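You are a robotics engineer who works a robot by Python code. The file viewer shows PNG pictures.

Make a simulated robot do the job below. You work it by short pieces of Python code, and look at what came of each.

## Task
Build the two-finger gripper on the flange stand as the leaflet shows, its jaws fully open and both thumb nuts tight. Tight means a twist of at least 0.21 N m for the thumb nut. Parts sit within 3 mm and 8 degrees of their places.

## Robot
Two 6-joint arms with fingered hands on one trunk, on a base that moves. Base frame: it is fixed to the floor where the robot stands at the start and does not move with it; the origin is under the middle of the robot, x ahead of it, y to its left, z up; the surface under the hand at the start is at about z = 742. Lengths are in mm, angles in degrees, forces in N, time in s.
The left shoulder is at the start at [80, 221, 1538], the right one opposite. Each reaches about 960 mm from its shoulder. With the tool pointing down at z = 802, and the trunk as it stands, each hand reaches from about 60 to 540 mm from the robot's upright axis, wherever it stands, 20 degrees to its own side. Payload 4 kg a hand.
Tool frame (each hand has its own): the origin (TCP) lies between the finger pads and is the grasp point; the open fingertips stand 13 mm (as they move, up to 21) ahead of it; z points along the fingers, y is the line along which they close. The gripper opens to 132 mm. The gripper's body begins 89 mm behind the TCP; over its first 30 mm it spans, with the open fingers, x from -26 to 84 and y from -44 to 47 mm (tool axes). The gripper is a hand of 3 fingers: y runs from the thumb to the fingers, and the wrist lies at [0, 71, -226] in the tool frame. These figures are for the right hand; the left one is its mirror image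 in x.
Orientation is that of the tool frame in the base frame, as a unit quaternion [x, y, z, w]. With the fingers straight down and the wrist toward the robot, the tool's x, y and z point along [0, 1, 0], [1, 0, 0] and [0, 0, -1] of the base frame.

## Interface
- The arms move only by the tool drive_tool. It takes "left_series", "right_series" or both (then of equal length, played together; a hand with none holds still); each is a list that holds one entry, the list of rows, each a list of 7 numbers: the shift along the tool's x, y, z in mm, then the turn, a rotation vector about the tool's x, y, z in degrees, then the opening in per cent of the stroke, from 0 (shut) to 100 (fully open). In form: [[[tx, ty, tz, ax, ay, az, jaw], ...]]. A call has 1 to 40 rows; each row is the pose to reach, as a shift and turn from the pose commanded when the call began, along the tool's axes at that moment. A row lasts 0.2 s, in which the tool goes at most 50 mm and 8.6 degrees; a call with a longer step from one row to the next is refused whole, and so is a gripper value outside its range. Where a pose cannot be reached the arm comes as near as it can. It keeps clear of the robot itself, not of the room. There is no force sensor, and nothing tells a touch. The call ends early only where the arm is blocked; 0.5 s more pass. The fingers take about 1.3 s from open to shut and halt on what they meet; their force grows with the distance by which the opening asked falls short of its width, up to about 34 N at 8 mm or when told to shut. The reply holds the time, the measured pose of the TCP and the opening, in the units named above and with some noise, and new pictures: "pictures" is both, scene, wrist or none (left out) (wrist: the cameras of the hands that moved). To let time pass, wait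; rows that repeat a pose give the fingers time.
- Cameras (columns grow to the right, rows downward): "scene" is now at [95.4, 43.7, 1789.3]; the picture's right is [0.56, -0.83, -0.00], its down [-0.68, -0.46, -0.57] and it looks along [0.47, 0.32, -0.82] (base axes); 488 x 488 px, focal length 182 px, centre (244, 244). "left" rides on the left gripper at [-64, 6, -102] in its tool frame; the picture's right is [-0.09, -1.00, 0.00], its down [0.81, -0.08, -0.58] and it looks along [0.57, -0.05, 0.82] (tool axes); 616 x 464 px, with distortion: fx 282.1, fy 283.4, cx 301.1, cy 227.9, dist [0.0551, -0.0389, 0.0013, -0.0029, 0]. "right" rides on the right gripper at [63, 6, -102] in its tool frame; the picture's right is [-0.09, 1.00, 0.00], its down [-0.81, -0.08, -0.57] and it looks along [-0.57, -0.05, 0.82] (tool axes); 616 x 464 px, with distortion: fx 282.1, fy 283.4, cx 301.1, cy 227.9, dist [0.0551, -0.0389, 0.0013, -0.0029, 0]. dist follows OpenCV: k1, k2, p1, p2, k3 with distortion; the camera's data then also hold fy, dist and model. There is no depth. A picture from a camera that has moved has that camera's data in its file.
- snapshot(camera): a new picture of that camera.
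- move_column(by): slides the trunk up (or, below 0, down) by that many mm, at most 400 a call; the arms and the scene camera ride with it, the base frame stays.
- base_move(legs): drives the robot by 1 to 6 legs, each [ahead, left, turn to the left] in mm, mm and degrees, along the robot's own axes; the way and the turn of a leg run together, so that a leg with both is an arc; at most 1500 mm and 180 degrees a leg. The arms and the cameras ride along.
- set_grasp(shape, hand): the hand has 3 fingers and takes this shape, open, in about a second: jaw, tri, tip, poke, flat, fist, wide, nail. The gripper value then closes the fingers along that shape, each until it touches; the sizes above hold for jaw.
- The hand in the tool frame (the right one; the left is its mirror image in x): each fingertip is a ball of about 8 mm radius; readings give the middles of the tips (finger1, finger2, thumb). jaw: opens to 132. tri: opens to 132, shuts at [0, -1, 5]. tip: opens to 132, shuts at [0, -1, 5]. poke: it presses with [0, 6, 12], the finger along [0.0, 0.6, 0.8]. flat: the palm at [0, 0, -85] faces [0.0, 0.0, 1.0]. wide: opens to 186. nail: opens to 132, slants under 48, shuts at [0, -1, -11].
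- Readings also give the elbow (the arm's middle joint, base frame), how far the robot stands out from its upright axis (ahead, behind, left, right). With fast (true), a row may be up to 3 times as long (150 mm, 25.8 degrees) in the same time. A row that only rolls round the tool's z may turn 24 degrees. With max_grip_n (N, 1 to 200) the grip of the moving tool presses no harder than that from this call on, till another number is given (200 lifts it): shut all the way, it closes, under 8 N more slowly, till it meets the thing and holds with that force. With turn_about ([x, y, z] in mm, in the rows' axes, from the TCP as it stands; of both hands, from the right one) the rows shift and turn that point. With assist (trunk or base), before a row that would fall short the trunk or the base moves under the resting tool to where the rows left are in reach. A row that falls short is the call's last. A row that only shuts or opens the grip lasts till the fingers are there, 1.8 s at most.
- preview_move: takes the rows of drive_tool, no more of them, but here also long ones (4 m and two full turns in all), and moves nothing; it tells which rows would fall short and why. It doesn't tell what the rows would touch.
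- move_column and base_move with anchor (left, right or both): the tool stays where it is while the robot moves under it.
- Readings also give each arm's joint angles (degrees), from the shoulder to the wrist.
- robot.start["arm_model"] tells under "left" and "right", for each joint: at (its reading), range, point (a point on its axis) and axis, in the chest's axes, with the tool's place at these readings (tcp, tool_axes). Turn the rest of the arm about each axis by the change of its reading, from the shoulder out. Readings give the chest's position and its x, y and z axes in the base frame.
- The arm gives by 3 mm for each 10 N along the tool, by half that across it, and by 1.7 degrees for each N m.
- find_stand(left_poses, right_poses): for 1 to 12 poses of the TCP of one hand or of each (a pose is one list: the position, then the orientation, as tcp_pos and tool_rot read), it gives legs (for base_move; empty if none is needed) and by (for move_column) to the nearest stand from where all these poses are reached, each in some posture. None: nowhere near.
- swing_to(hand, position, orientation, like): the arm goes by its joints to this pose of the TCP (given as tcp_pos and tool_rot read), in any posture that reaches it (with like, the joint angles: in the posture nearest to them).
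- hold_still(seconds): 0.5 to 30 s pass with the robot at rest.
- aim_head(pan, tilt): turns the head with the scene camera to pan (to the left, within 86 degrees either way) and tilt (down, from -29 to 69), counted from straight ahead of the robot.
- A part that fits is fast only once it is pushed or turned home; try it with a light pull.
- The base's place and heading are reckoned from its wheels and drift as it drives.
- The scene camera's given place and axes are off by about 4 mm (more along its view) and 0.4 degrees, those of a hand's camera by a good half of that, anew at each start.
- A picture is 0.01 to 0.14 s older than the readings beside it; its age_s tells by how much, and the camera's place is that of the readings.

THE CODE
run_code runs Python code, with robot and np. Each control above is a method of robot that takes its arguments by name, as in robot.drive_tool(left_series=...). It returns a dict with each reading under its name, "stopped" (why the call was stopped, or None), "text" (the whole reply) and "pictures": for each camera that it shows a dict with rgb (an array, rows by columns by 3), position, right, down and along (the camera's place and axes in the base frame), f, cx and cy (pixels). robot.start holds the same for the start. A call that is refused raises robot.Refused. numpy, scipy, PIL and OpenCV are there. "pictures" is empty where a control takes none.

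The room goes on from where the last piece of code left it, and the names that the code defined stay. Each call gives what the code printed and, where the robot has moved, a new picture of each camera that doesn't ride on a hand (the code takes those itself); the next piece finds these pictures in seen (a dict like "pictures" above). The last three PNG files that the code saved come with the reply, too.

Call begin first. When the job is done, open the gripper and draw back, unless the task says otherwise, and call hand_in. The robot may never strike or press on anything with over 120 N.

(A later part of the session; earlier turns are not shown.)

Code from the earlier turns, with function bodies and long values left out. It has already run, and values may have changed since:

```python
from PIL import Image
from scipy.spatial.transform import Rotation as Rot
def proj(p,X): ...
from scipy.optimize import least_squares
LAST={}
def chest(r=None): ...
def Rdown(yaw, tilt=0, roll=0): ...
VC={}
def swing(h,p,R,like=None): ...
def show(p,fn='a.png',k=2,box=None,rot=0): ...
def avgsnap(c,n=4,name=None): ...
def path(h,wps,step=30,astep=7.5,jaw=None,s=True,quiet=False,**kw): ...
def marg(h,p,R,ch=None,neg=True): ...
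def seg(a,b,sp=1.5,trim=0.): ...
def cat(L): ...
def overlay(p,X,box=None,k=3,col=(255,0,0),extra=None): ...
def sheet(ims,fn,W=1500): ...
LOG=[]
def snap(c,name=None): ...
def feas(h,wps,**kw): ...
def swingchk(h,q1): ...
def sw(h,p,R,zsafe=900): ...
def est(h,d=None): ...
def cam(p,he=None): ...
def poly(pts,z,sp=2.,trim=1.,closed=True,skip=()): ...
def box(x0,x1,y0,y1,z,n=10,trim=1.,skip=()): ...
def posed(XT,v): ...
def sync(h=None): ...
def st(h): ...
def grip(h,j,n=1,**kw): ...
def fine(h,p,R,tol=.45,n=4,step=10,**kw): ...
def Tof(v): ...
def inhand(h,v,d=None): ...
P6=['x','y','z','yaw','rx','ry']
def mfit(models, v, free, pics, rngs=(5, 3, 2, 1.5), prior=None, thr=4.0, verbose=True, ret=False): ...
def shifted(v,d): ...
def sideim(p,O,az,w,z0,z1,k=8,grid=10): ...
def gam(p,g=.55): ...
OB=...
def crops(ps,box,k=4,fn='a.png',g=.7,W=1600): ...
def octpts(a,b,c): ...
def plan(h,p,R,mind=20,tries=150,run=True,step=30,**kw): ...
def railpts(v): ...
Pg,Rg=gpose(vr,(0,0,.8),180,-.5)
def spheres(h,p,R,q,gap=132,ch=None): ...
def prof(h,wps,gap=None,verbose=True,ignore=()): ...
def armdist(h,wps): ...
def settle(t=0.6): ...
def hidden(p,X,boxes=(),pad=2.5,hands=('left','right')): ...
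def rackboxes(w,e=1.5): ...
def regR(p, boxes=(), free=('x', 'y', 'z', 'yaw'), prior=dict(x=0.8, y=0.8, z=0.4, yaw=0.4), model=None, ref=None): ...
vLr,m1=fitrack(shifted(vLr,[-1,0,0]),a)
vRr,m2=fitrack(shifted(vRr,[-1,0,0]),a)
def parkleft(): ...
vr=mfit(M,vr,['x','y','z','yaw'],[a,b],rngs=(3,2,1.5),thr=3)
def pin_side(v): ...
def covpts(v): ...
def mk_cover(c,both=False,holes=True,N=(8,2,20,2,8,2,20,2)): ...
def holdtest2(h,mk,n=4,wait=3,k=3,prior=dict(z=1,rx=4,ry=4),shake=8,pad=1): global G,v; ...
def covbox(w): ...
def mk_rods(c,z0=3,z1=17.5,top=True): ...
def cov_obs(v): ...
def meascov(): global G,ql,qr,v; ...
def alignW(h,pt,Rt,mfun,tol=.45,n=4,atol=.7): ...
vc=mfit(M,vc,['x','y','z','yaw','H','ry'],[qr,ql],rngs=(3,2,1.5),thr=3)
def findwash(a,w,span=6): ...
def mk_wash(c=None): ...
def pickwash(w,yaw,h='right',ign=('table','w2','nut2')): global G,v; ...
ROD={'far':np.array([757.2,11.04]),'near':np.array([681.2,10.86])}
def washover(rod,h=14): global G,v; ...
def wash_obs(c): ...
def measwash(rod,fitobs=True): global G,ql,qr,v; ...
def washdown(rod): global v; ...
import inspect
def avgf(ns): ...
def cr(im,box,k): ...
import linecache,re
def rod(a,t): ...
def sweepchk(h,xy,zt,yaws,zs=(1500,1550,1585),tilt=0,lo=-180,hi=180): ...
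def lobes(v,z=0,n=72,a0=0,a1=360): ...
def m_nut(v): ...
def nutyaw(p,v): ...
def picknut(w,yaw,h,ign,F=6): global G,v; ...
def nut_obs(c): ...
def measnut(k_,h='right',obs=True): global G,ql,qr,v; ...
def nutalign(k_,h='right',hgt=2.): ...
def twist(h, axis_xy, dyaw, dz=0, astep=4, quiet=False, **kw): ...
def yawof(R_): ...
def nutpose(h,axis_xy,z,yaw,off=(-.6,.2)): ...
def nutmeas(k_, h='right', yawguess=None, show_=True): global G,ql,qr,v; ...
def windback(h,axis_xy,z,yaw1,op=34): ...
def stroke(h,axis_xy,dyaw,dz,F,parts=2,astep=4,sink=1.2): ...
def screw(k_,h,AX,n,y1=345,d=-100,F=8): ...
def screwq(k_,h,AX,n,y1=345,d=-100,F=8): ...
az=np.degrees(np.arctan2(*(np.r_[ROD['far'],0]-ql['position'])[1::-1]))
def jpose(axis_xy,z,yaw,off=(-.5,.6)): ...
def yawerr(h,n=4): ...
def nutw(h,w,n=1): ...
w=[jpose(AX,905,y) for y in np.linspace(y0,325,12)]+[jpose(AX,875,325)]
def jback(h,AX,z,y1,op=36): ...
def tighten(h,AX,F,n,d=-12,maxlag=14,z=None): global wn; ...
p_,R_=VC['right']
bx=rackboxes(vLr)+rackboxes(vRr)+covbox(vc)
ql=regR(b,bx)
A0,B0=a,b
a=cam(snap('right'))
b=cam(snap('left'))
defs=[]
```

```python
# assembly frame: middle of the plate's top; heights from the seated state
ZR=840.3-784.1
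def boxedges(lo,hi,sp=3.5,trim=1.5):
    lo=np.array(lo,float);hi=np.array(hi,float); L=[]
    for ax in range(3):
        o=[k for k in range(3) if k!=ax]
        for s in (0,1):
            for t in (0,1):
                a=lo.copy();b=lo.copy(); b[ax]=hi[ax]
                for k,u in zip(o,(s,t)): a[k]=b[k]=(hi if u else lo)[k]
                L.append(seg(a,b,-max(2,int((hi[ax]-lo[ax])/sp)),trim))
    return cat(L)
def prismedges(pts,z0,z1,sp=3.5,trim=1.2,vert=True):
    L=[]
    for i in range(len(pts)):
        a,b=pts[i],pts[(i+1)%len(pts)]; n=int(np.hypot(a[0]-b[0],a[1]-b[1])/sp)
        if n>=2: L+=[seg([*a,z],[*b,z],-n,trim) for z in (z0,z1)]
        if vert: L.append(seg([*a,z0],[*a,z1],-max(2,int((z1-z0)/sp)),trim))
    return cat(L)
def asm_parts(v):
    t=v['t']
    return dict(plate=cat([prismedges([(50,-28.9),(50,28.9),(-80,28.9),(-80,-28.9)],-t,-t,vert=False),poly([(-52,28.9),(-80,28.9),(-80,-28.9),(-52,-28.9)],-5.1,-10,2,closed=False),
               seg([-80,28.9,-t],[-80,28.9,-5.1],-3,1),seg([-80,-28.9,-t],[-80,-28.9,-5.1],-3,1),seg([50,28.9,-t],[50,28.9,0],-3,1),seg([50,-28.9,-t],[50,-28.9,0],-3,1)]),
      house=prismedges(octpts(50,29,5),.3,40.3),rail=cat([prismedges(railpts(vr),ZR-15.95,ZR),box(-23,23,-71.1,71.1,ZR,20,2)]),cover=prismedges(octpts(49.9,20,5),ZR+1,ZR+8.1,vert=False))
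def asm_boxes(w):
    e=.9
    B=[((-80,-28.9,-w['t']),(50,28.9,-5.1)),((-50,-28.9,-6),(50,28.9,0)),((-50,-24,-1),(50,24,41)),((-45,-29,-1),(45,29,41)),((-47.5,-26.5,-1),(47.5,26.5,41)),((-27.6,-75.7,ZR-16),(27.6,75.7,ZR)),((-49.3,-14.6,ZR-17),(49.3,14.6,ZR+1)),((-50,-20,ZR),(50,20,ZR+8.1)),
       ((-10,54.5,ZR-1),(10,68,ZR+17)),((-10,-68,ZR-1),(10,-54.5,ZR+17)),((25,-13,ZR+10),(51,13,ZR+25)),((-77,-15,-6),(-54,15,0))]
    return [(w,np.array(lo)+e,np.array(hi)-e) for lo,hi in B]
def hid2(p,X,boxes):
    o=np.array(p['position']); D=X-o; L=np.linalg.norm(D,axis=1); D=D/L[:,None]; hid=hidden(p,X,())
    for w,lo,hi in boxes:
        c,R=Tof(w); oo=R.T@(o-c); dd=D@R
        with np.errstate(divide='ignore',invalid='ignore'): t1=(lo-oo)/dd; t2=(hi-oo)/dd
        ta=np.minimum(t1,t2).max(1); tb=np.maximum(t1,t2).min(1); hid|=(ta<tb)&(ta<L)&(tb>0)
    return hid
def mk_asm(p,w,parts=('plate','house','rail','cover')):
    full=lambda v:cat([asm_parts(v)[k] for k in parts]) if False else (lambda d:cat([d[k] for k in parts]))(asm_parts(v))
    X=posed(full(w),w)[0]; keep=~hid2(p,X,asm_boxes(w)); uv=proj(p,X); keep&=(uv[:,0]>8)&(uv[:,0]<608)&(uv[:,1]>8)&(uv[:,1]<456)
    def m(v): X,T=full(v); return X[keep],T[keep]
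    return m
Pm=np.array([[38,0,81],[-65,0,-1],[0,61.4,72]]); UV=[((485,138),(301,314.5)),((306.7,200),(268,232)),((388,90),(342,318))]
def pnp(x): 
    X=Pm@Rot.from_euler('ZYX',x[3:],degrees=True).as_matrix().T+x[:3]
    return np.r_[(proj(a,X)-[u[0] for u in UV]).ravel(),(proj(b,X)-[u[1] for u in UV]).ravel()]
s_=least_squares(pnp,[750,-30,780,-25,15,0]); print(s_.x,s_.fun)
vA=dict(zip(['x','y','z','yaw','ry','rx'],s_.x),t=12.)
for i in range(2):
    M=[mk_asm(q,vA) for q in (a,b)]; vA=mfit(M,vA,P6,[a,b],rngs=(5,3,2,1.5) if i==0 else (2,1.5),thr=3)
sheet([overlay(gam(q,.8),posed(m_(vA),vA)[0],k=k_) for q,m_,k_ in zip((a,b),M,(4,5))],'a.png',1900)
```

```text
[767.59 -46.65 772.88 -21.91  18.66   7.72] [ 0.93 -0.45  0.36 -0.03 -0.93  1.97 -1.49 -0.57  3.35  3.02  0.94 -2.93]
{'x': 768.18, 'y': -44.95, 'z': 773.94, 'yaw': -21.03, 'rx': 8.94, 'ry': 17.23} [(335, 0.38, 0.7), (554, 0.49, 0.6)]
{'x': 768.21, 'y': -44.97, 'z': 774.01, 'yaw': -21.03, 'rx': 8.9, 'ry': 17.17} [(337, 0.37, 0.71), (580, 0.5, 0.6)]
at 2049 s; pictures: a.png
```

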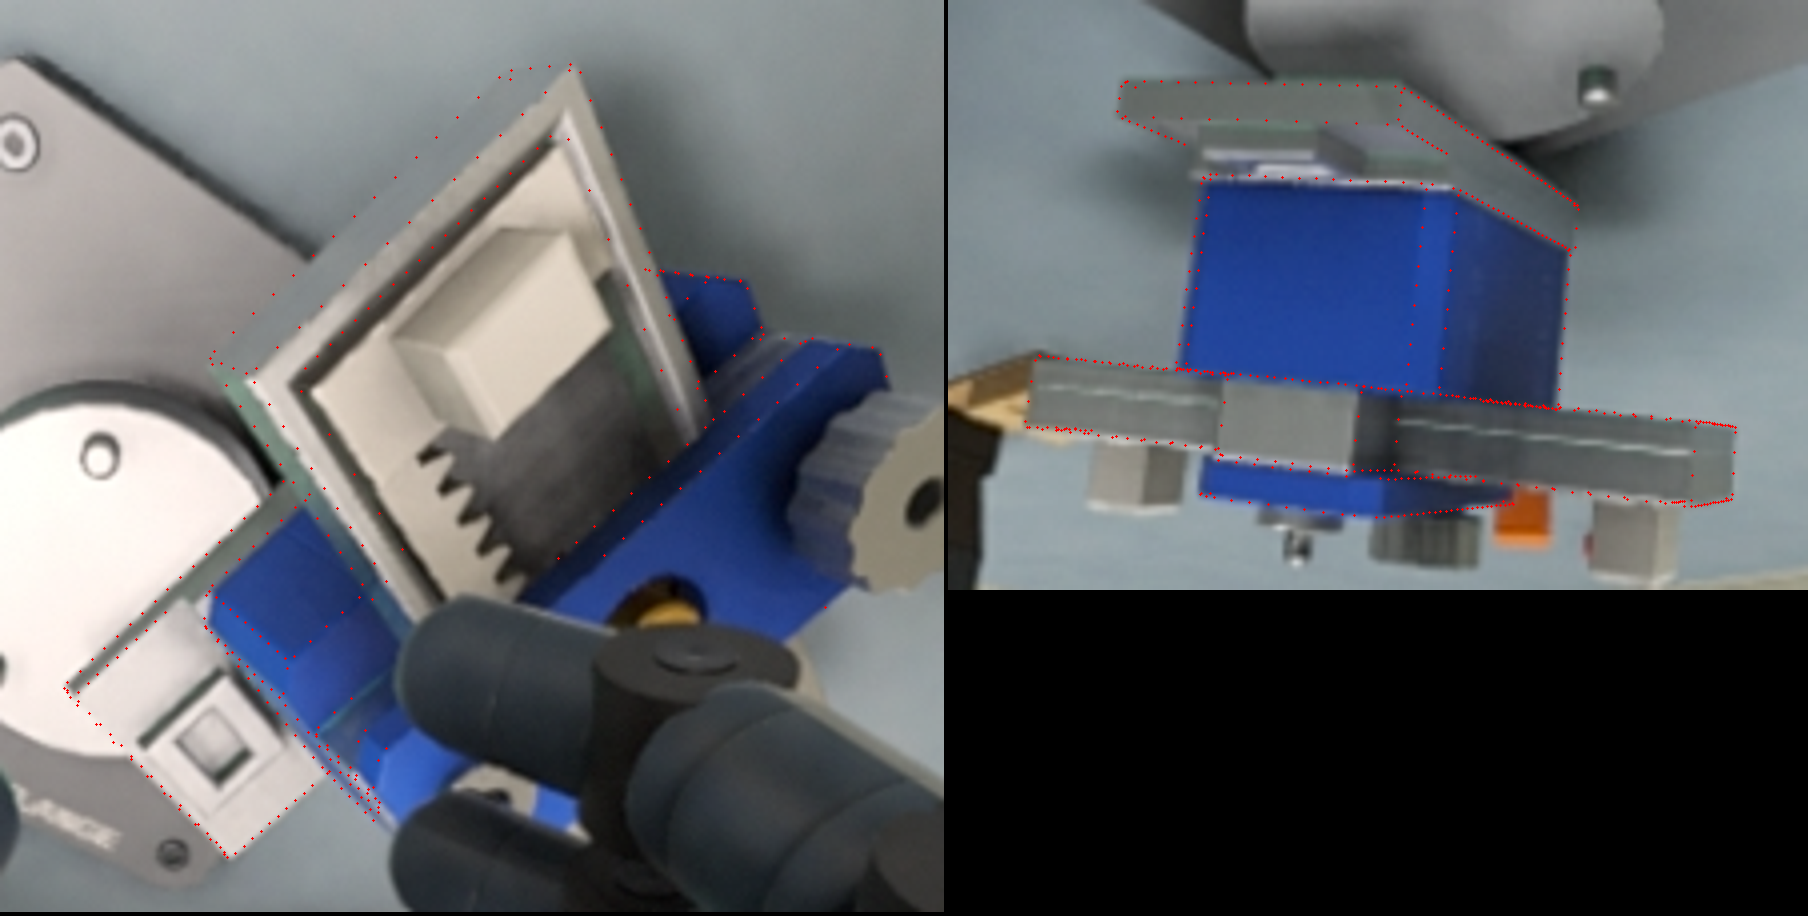

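```python
vA['t']=14.
def apose(w,zA=25.,back=0.,off=(0,0,0)):
    c,R_=Tof(w); Rt=R_@Rdown(180); return c+R_@(np.array([0,0,zA+4.7+back])+off),Rt
vT=dict(x=719.0,y=10.9,z=784.1,yaw=.1,rx=0,ry=0,t=14.)
cz=chest()[0][2]
for z_ in (1460,1500,1530,1560):
    o_=[]
    for w_,bk in ((vA,90),(vA,0),(shifted(vA,[0,0,40]),0),(shifted(vT,[0,0,35]),0),(vT,0),(vT,90)):
        p_,R_=apose(w_,back=bk); mg,q_=marg('right',p_+[0,0,cz-z_],R_); o_.append((round(mg),None if q_ is None else q_.round().astype(int).tolist()))
    print(z_,o_)
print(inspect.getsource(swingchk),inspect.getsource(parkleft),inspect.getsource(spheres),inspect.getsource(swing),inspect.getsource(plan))
```

```text
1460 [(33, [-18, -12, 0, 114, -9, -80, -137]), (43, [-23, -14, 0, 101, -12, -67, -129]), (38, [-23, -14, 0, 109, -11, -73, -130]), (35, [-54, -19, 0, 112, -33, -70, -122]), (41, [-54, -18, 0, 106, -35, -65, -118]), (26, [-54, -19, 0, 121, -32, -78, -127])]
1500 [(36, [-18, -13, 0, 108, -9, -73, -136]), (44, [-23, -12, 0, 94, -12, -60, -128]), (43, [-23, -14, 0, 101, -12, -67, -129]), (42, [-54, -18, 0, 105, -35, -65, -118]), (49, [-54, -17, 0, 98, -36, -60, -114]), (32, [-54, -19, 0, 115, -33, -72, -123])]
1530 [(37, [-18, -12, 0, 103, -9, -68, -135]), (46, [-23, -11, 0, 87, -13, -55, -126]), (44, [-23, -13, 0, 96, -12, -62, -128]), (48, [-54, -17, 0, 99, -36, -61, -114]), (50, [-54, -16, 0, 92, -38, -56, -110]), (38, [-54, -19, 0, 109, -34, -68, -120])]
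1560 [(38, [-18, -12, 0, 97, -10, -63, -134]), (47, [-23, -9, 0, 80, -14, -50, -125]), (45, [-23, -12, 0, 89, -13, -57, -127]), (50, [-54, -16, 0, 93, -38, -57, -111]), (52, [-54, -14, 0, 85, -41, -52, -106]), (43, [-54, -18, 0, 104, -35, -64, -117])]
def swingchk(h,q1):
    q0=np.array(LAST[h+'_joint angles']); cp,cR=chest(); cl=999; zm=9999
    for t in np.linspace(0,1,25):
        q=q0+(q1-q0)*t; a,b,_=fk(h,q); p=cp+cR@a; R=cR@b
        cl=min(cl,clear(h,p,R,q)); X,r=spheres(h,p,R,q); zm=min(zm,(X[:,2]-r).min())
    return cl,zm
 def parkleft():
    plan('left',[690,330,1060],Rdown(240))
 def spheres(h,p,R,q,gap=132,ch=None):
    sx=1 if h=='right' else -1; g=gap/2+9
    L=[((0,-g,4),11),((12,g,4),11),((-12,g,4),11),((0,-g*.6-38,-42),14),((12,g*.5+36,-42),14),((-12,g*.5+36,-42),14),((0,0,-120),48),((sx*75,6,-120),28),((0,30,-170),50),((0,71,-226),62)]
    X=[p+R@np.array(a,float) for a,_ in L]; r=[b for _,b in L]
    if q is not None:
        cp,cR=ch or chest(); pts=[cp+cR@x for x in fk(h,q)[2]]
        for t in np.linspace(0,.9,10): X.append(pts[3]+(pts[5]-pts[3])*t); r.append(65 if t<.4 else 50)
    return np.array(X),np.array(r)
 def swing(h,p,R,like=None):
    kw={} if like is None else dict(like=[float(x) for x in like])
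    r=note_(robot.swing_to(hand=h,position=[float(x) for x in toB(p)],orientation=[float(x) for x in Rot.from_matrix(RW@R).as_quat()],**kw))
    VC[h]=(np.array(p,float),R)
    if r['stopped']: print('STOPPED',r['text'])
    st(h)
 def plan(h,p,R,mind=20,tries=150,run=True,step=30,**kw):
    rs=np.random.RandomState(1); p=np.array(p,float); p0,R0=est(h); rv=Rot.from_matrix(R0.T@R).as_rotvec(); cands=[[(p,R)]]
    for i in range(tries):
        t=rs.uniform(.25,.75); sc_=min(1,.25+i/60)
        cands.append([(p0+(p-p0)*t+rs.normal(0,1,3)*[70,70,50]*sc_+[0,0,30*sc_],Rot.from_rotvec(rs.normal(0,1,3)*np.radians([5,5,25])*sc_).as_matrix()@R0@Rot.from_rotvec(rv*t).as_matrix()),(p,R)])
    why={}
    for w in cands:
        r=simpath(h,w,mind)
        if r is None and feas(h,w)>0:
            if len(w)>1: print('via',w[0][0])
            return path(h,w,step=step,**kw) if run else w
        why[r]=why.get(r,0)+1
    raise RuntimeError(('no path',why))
at 2049 s; pictures: none, as the robot has not moved
```

```python
for k_ in ['plate','rod1','rod2','pcb','motor','shaft','housing','rail','ears','pegR','pegL','cover']: OB_old=globals().setdefault('OBsave',{}); OB_old[k_]=OB.pop(k_)
OB['asm']=(690,850,-135,40,872)
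sync('right'); p_,R_=VC['right']
w=[(p_+[0,0,60],R_),(np.array([790,-150,1010.]),R_)]; print(prof('right',w),armdist('right',w)); path('right',w,step=20)
grip('right',100)
pg,Rg=apose(vA,back=190); print(pg)
sw('right',pg,Rg,zsafe=915); settle(.6)
SA=[cam(avgsnap('right',3))]
w=[apose(vA,back=100)]; print(prof('right',w),armdist('right',w)); path('right',w,step=15); settle(.6)
SA+=[cam(avgsnap('right',3)),cam(avgsnap('left',3))]
M=[mk_asm(q,vA) for q in SA]; vA=mfit(M,vA,P6+['t'],SA,rngs=(4,3,2,1.5),thr=3)
sheet([overlay(gam(q,.8),posed(m_(vA),vA)[0],k=k_) for q,m_,k_ in zip(SA,M,(5,4,5))],'a.png',1900)
```

```text
margin -11.0 leaflet 108 obst 36 j6 97 q [   1.   -6.    0.  112.   38. -126.   70.]
-44.027622015756094 90.13771877409405
STOPPED None [('right hand out of reach, approached as far as the arm can', 'row 9 (row 9: joint 5 at its end (1 is at the shoulder); short by 19.0 mm and 0.0 degrees)')]
right p [774.02 -80.27 989.33] err [-15.98  69.73 -20.67] [ 0.18 -0.4   0.01] gap 39.7 q [ -10   -9    0  111   40 -116   78]
Traceback (most recent call last):
  File "code262", line 4, in <module>
    w=[(p_+[0,0,60],R_),(np.array([790,-150,1010.]),R_)]; print(prof('right',w),armdist('right',w)); path('right',w,step=20)
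                                                                                                     ~~~~^^^^^^^^^^^^^^^^^^^
  File "code16", line 13, in path
    print('STOPPED',r['stopped'],[(k,r[k]) for k in odd]); st(h); raise RuntimeError('stopped')
                                                                  ^^^^^^^^^^^^^^^^^^^^^^^^^^^^^
RuntimeError: stopped
at 2051 s; pictures: scene
```

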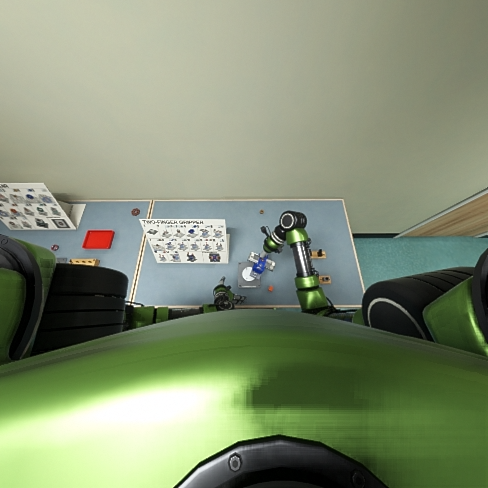

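```python
def safe(h,w,ignore=(),m=8,d=15,**kw):
    s_=prof(h,w,ignore=ignore); d_=armdist(h,w); print('armdist',round(d_)); assert s_>m and d_>d,(s_,d_)
    return path(h,w,**kw)
sync('right'); w=[(np.array([790,-110,1000.]),Rdown(262,0))]; print(prof('right',w)); assert feas('right',w)>-3
path('right',w,step=20)
grip('right',100)
pg,Rg=apose(vA,back=200); print(pg)
sw('right',pg,Rg,zsafe=915); settle(.6)
SA=[cam(avgsnap('right',3))]
safe('right',[apose(vA,back=100)],step=15); settle(.6)
SA+=[cam(avgsnap('right',3)),cam(avgsnap('left',3))]
M=[mk_asm(q,vA) for q in SA]; vA=mfit(M,vA,P6+['t'],SA,rngs=(4,3,2,1.5),thr=3)
sheet([overlay(gam(q,.8),posed(m_(vA),vA)[0],k=k_) for q,m_,k_ in zip(SA,M,(5,4,5))],'a.png',1900)
```

```text
margin 1.8 leaflet 191 obst 103 j6 93 q [ -3. -14.   0. 117.  39. -93. 107.]
7.138456826790389
right p [ 790.63 -110.05 1000.56] err [ 0.63 -0.05  0.56] [-0.04  0.07 -0.16] gap 39.7 q [ -3 -15   0 118  39 -93 107]
[ 818.   -102.18  990.83]
swing clearance 133 954
right p [ 819.01 -102.71  991.26] err [ 1.01 -0.53  0.43] [ 0.07 -0.17 -0.15] gap 132.1 q [ -11  -10    0  114   -6  -80 -144]
margin 29.7 leaflet 196 obst 3 j6 65 q [ -17.  -12.    0.   99.   -9.  -65. -135.]
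armdist 155
right p [797.61 -75.78 897.74] err [1.28 1.49 1.3 ] [-0.05  0.06  0.4 ] gap 132.1 q [ -17  -12    0  100   -9  -65 -136]
{'x': 768.47, 'y': -45.34, 'z': 774.13, 'yaw': -20.92, 'rx': 9.17, 'ry': 17.42, 't': 13.3} [(410, 0.55, 0.53), (335, 0.59, 0.5), (577, 0.35, 0.72)]
at 2063 s; pictures: scene, a.png
```

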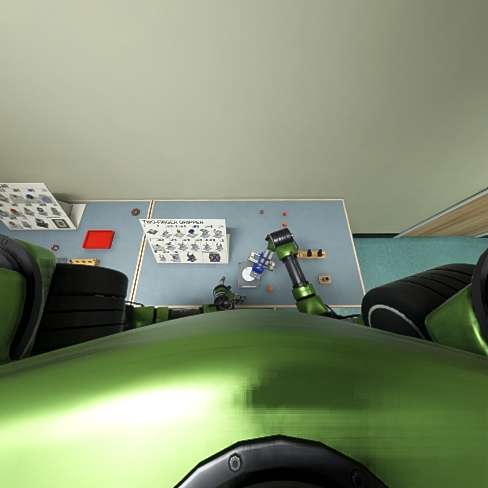

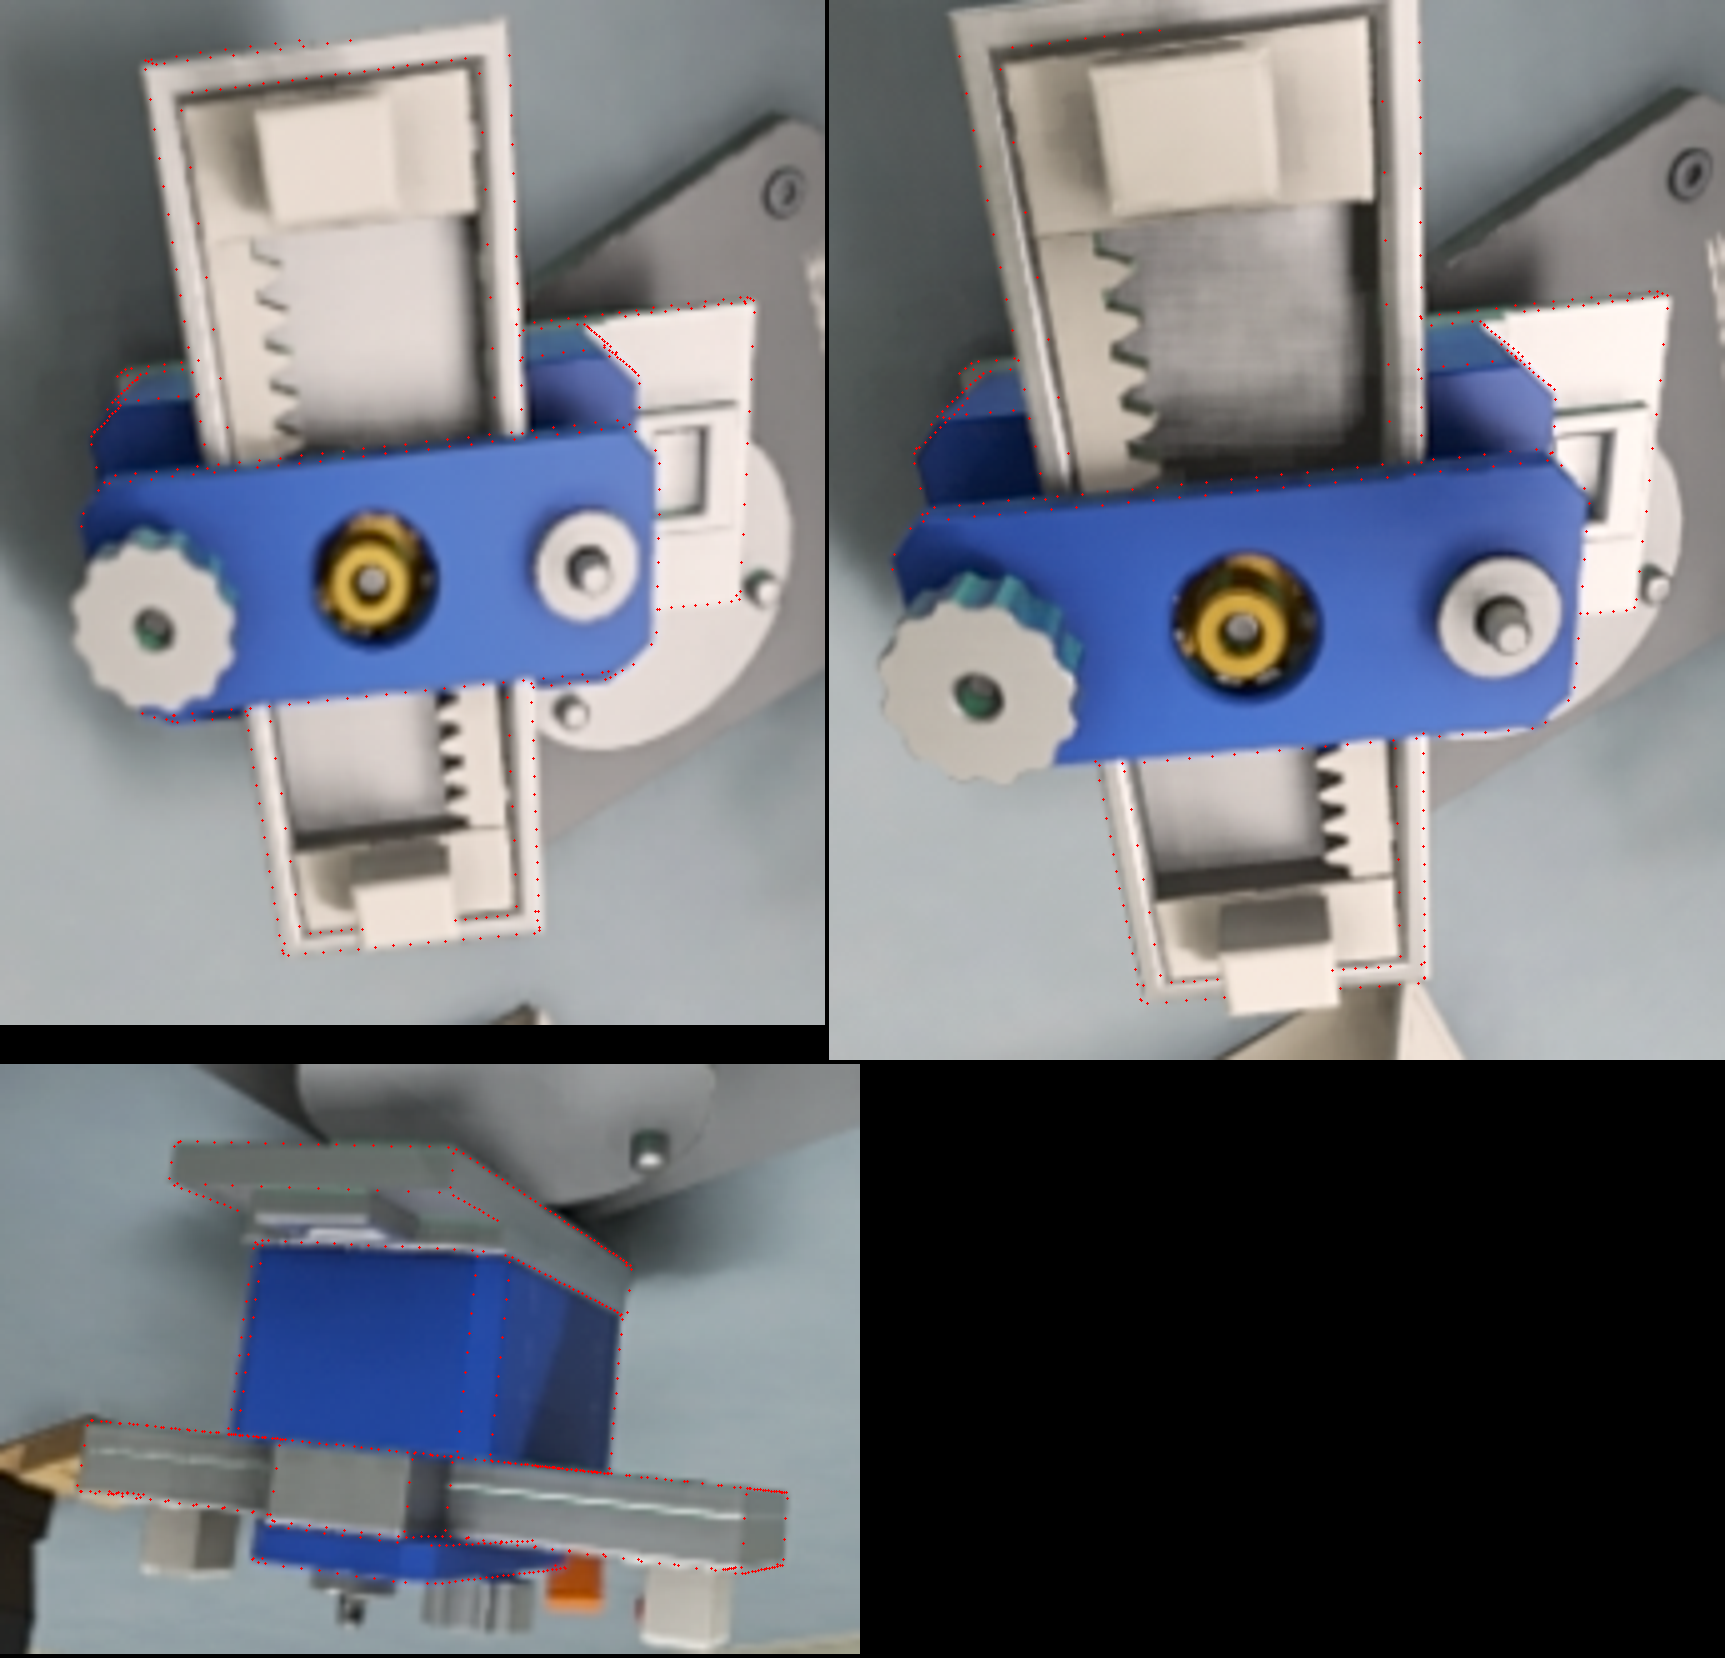

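```python
safe('right',[apose(vA,back=45)],ignore=('asm',),step=8); settle(.6)
a=cam(avgsnap('right',2)); b=cam(avgsnap('left',2)); M=[mk_asm(q,vA) for q in (a,b)]; w_=mfit(M,vA,P6,[a,b],rngs=(3,2,1.5),thr=3); print(inhand('right',w_))
safe('right',[apose(vA,back=0,zA=26)],ignore=('asm',),step=5); fine('right',*apose(vA,zA=26),tol=.7,n=3)
a=cam(avgsnap('right',2)); b=cam(avgsnap('left',2)); M=[mk_asm(q,vA) for q in (a,b)]; w_=mfit(M,vA,P6,[a,b],rngs=(3,2,1.5),thr=3); print(inhand('right',w_)); print(LAST['right_fingertips'])
sheet([overlay(gam(q,.8),posed(m_(w_),w_)[0],k=k_,box=bx_) for q,m_,k_,bx_ in zip((a,b),M,(2,4),((60,0,560,400),(200,190,380,400)))],'a.png',1900)
```

```text
margin 37.5 leaflet 177 obst 65 j6 57 q [ -20.  -11.    0.   90.  -11.  -57. -131.]
armdist 130
right p [784.31 -65.07 845.11] err [-0.53 -0.73  0.62] [ 0.03 -0.01 -0.13] gap 132.1 q [ -20  -12    0   91  -11  -57 -131]
{'x': 769.06, 'y': -45.67, 'z': 773.97, 'yaw': -20.91, 'rx': 8.79, 'ry': 17.37} [(308, 0.71, 0.42), (564, 0.39, 0.68)]
(array([-0.61, -1.8 , 74.46]), array([[-0.  , -1.  , -0.01],
       [-1.  ,  0.  ,  0.  ],
       [-0.  ,  0.01, -1.  ]]))
margin 43.0 leaflet 161 obst 24 j6 51 q [ -22.   -9.    0.   81.  -13.  -51. -126.]
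armdist 122
right p [778.41 -54.09 804.71] err [ 3.22 -0.94  1.67] [ 0.05 -0.21 -0.27] gap 131.6 q [ -22  -10    0   82  -13  -50 -126]
right at [771.77 -52.98 802.01] err [-3.43  0.17 -1.04] [ 0.05 -0.03 -0.04] tries 3
{'x': 768.28, 'y': -45.19, 'z': 774.89, 'yaw': -20.38, 'rx': 10.09, 'ry': 17.55} [(66, 0.83, 0.41), (145, 0.67, 0.43)]
(array([-1.51, -2.35, 28.29]), array([[-0.01, -1.  ,  0.01],
       [-1.  ,  0.01, -0.  ],
       [ 0.  , -0.01, -1.  ]]))
[[11.6, 74.4, 4.8], [-11.9, 76.3, 5.1], [0.2, -71.0, 6.2]]
at 2076 s; pictures: scene, a.png
```

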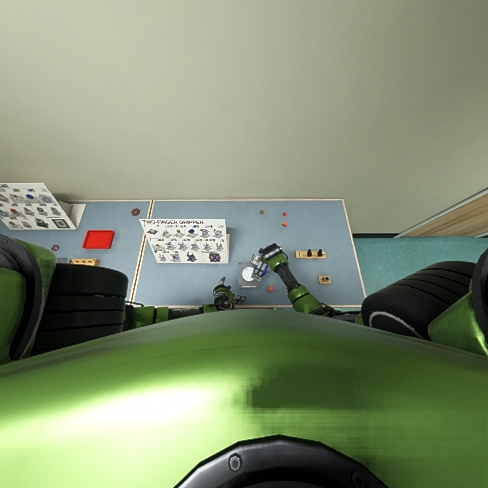

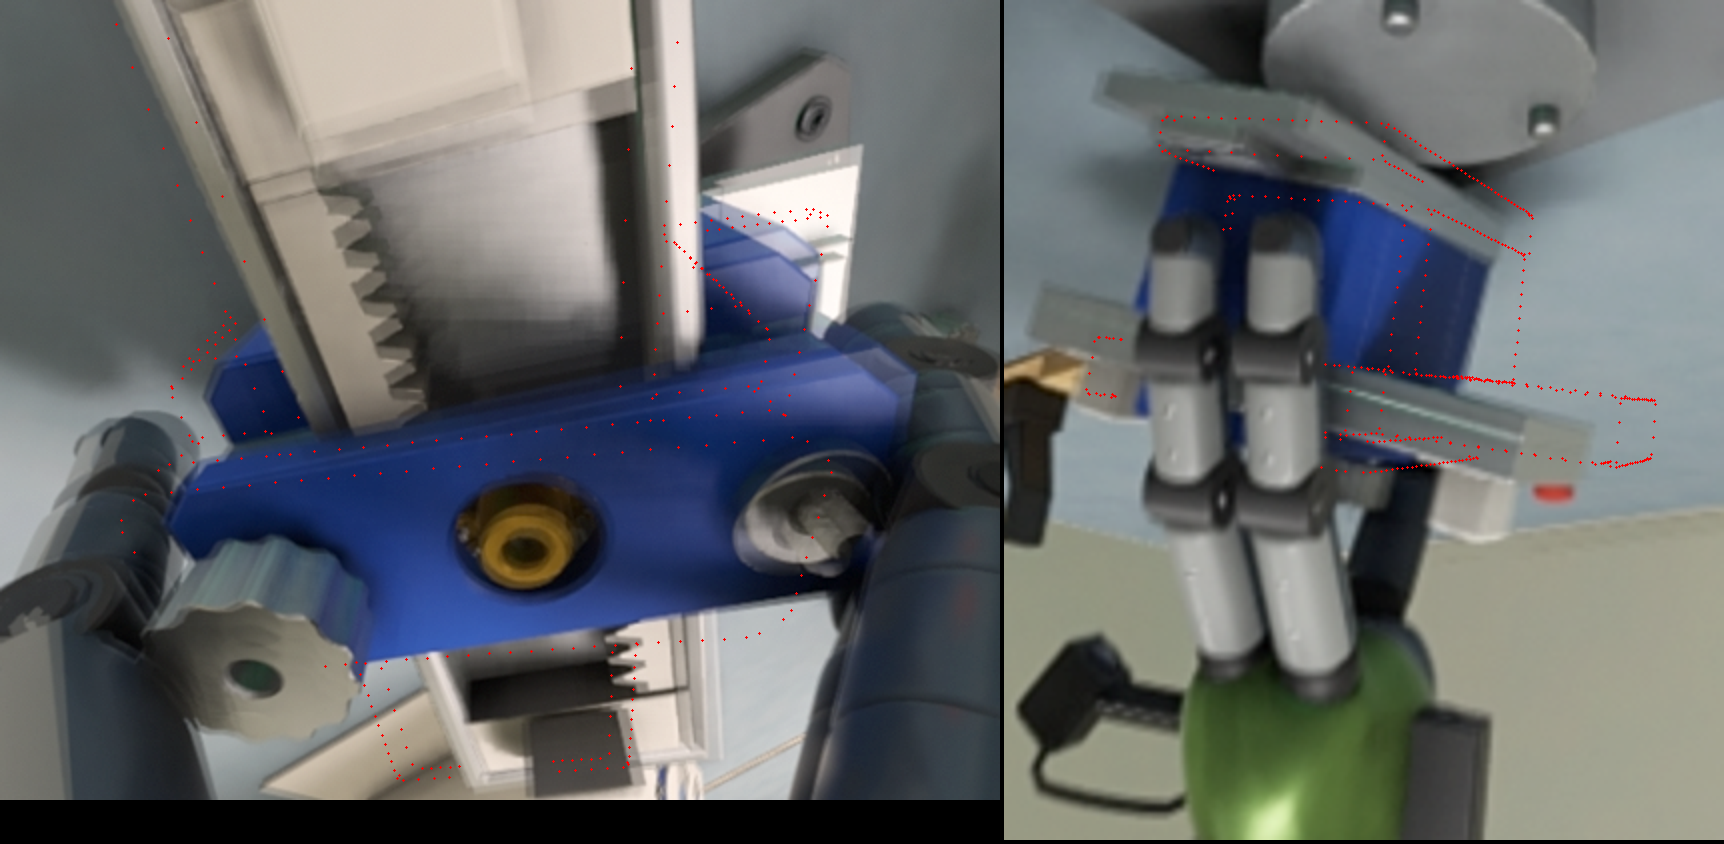

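```python
a=cam(snap('right')); b=cam(snap('left'))
st('right'); print(LAST['right_fingertips'])
sheet([Image.fromarray(gam(a,.7)['rgb']).resize((1232,928),Image.BICUBIC)]+crops([b],(190,150,380,400),k=4,fn=None),'a.png',2000)
for d in LOG[-8:]: print(d['time'] if 'time' in d else '',est('right',d)[0],d['right_fingertips'])
```

```text
right p [771.77 -52.98 802.01] err [-3.43  0.17 -1.04] [ 0.05 -0.03 -0.04] gap 131.9 q [ -23  -11    0   82  -14  -50 -125]
[[11.6, 74.4, 4.8], [-11.9, 76.3, 5.1], [0.2, -71.0, 6.2]]
2065.4 [783.6  -64.63 844.52] [[11.6, 74.4, 4.8], [-12.6, 73.8, 4.8], [-0.5, -74.7, 4.3]]
2067.7 [778.41 -54.09 804.71] [[11.6, 74.4, 4.8], [-12.6, 73.8, 4.8], [-0.5, -77.3, 3.2]]
2068.8 [777.08 -54.5  804.21] [[11.6, 74.4, 4.8], [-12.6, 73.8, 4.8], [0.4, -75.1, 3.4]]
2069.8 [778.24 -54.92 805.29] [[11.6, 74.4, 4.8], [-12.6, 73.8, 4.8], [0.7, -74.7, 4.3]]
2070.6 [777.6  -54.61 804.43] [[11.6, 74.4, 4.8], [-12.6, 73.8, 4.8], [0.0, -76.2, 3.9]]
2071.5 [778.58 -54.24 804.77] [[11.6, 74.4, 4.8], [-12.6, 73.8, 4.8], [0.2, -77.1, 3.2]]
2072.6 [778.43 -54.02 804.35] [[11.6, 74.4, 4.8], [-12.6, 73.8, 4.8], [0.1, -75.3, 3.6]]
2073.4 [771.77 -52.98 802.01] [[11.6, 74.4, 4.8], [-11.9, 76.3, 5.1], [0.2, -71.0, 6.2]]
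at 2079 s; pictures: a.png
```

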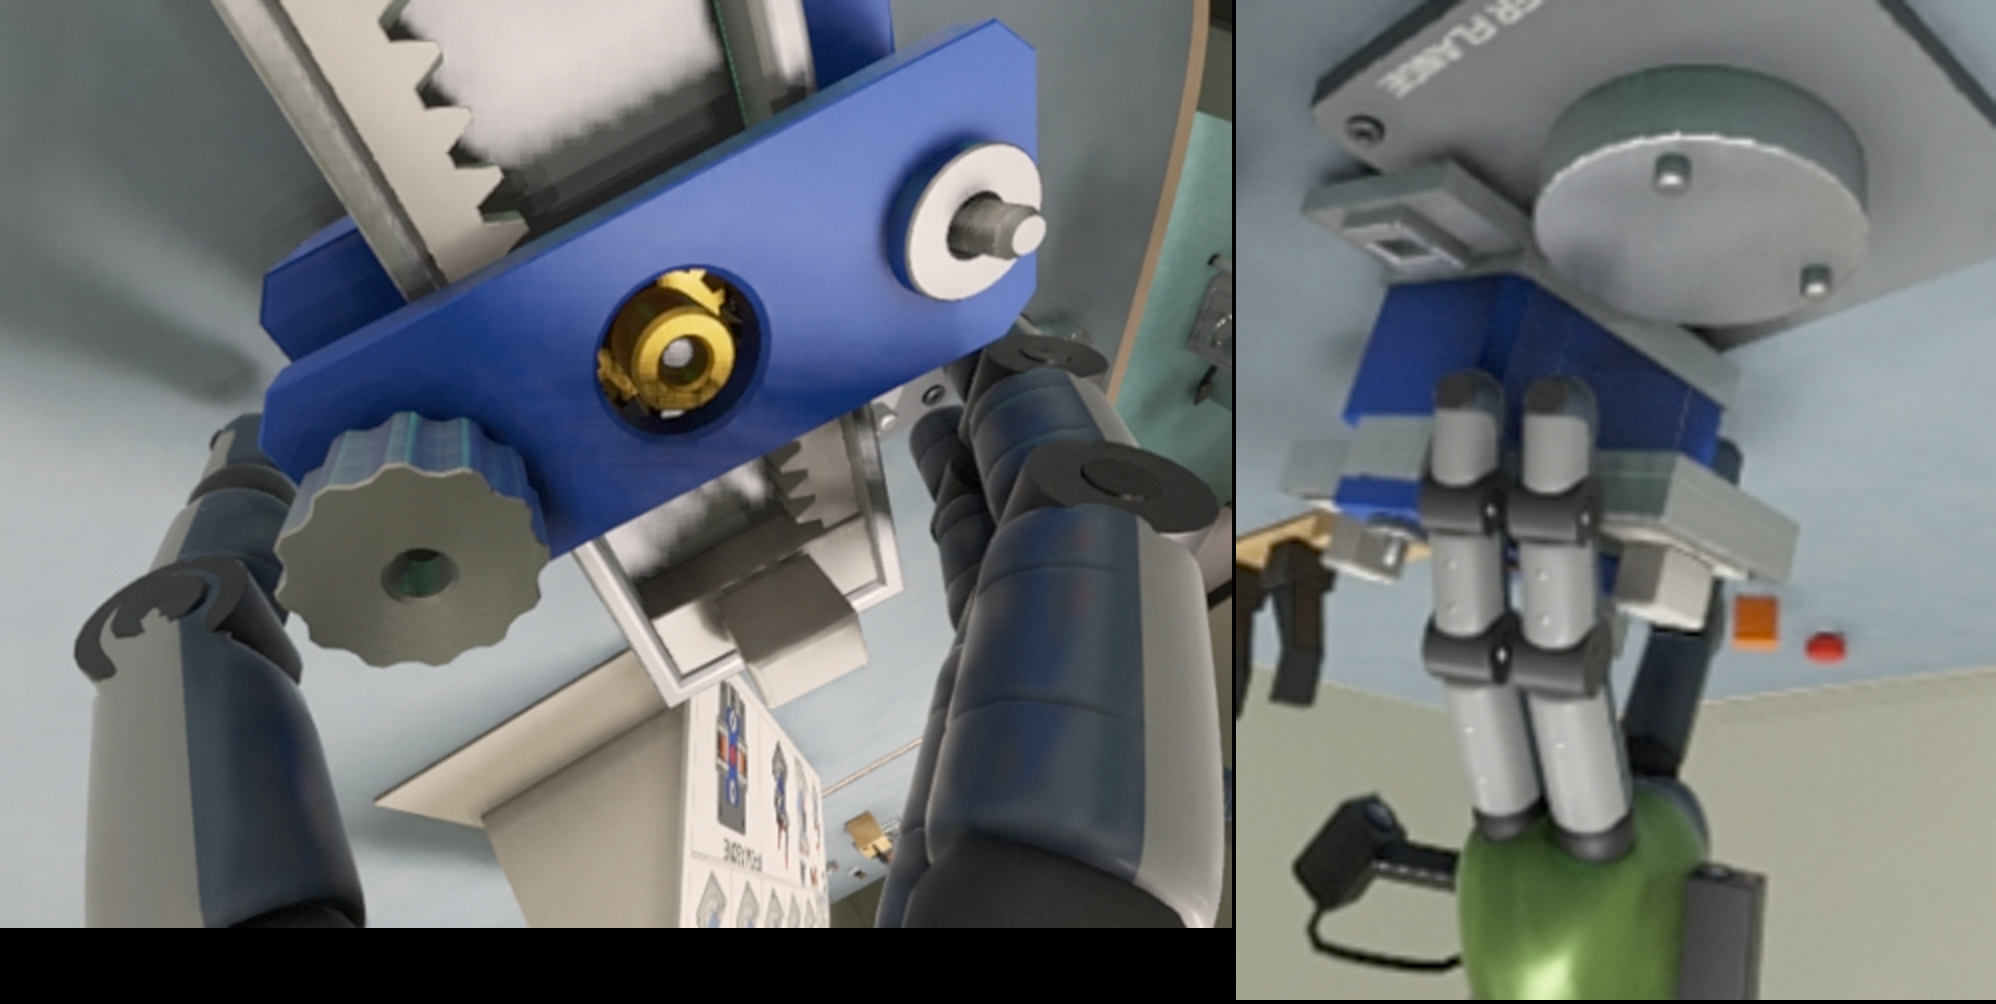

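```python
def pnp2(obs,x0):
    def f(x):
        R_=Rot.from_euler('ZYX',x[3:],degrees=True).as_matrix()
        return np.concatenate([proj(q,R_@np.array(P,float)+x[:3]).ravel()-uv for q,P,uv in obs])
    s_=least_squares(f,x0); print(s_.x,s_.fun); return dict(zip(['x','y','z','yaw','ry','rx'],s_.x),t=13.3)
vA1=dict(vA)
vA=pnp2([(a,(38,0,81),(210,287)),(a,(-38,0,76),(514.5,114.5)),(a,(0,0,65.6),(342.5,177.5)),(a,(0,61.4,72),(405,331)),(b,(-38,0,76),(228.7,290)),(b,(-65,0,-1),(231,211)),(b,(0,61.4,72),(298,302.5))],[765,-55,765,-10,10,10])
for i in range(2):
    M=[mk_asm(q,vA) for q in (a,b)]; vA=mfit(M,vA,P6,[a,b],rngs=(5,3,2,1.5) if i==0 else (2,1.5),thr=3)
sheet([overlay(gam(q,.8),posed(m_(vA),vA)[0],k=k_,box=bx_) for q,m_,k_,bx_ in zip((a,b),M,(2,4),((60,0,560,400),(190,150,380,400)))],'a.png',1900)
c_,R_=Tof(vA); print([ (c_+R_@[x,y,-13.5]).round(1) for x in (50,-80) for y in (29,-29)]); print(inhand('right',vA))
```

```text
[755.79 -71.53 765.84  -5.73   0.31  12.11] [ 1.21 -1.04 -0.93 -0.86  0.74  0.51 -0.32 -2.63  1.38  5.67  3.39  4.98  2.21  4.47]
{'x': 755.19, 'y': -69.37, 'z': 765.43, 'yaw': -5.41, 'rx': 12.86, 'ry': 1.97} [(144, 0.8, 0.41), (205, 0.68, 0.46)]
{'x': 754.68, 'y': -69.04, 'z': 765.1, 'yaw': -5.15, 'rx': 12.97, 'ry': 2.55} [(137, 0.84, 0.36), (213, 0.59, 0.5)]
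[array([806.9, -42.3, 756.2]), array([801.3, -98.6, 743.2]), array([677.6, -30.7, 762. ]), array([671.9, -86.9, 749. ])]
(array([26.97, -1.29, 34.4 ]), array([[-0.31, -0.95,  0.05],
       [-0.93,  0.31,  0.19],
       [-0.2 ,  0.02, -0.98]]))
at 2079 s; pictures: a.png
```

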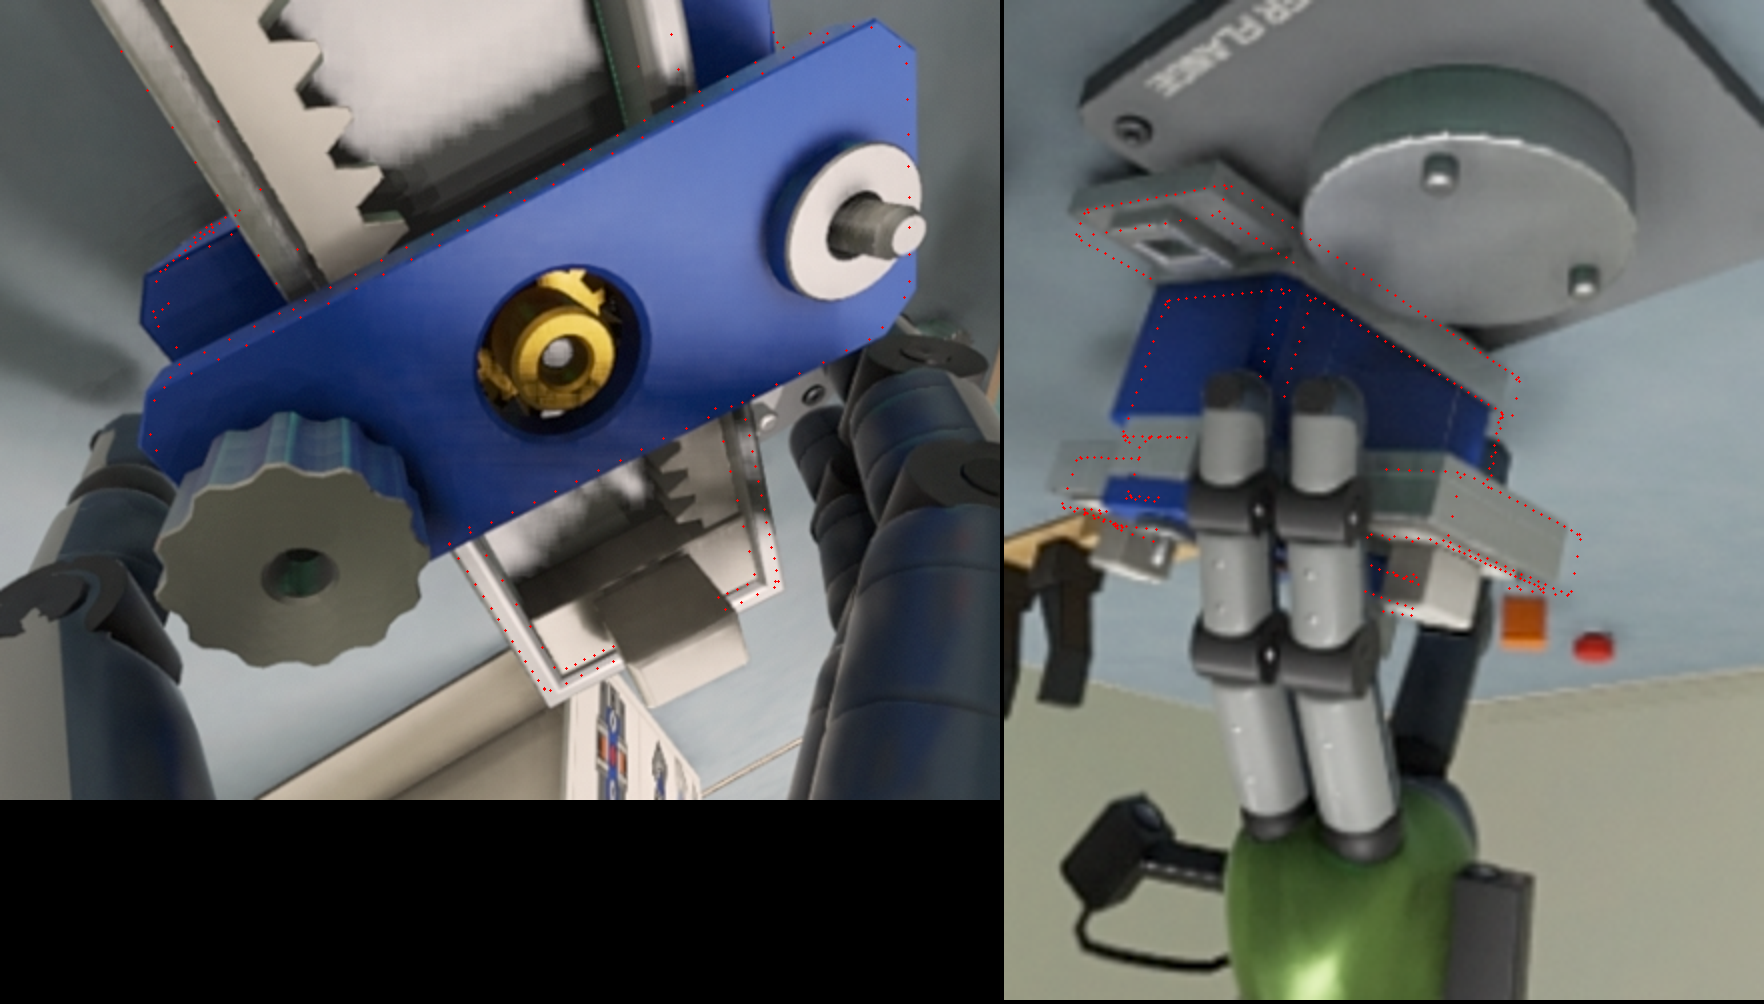

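```python
settle(.8); st('right'); print(LAST['right_fingertips'])
a=cam(avgsnap('right',2)); b=cam(avgsnap('left',2))
vA=pnp2([(a,(38,0,81),(210,287)),(a,(-38,0,76),(514.5,114.5)),(a,(0,0,65.6),(342.5,177.5)),(a,(0,61.4,72),(405,331)),(b,(-38,0,76),(228.7,290)),(b,(-65,0,-1),(231,211)),(b,(0,61.4,72),(298,302.5))],[765,-55,765,-10,10,10])
for i in range(2):
    M=[mk_asm(q,vA) for q in (a,b)]; vA=mfit(M,vA,P6,[a,b],rngs=(5,3,2,1.5) if i==0 else (2,1.5),thr=3)
sheet([overlay(gam(q,.8),posed(m_(vA),vA)[0],k=k_,box=bx_) for q,m_,k_,bx_ in zip((a,b),M,(2,4),((60,0,560,400),(190,150,380,400)))],'a.png',1900)
c_,R_=Tof(vA); print([ (c_+R_@[x,y,-13.5]).round(1) for x in (50,-80) for y in (29,-29)]); print(inhand('right',vA))
tp,tR=est('right'); print('tips in assembly frame',[(R_.T@(tp+tR@t-c_)).round(1) for t in LAST['right_fingertips']])
```

```text
right p [767.2  -50.79 796.99] err [-8.    2.35 -6.06] [-0.09  0.91  0.3 ] gap 132.0 q [ -23  -10    0   80  -13  -50 -125]
[[11.6, 74.4, 4.8], [-13.2, 74.6, 4.3], [0.0, -75.0, 4.1]]
[750.87 -69.21 761.64  -5.49   1.34  12.35] [-0.59 -0.32  0.13 -0.52  0.55  1.11  0.18 -0.32 -0.31  0.63  0.92 -0.32  0.71 -1.02]
{'x': 751.31, 'y': -68.56, 'z': 762.72, 'yaw': -5.19, 'rx': 13.16, 'ry': 0.86} [(152, 0.79, 0.4), (366, 0.39, 0.67)]
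{'x': 751.29, 'y': -68.59, 'z': 762.73, 'yaw': -5.15, 'rx': 13.15, 'ry': 0.82} [(149, 0.78, 0.42), (363, 0.39, 0.68)]
[array([803.8, -41.9, 755.5]), array([798.5, -98.1, 742.3]), array([674.3, -30.2, 757.3]), array([669.1, -86.5, 744.1])]
(array([27.37, -2.58, 31.42]), array([[-0.31, -0.95,  0.07],
       [-0.92,  0.32,  0.23],
       [-0.24,  0.01, -0.97]]))
tips in assembly frame [array([-59.4,  39.1,  42.7]), array([-51.8,  62.7,  41.6]), array([81.7,  2.8,  7.7])]
at 2080 s; pictures: scene, a.png
```

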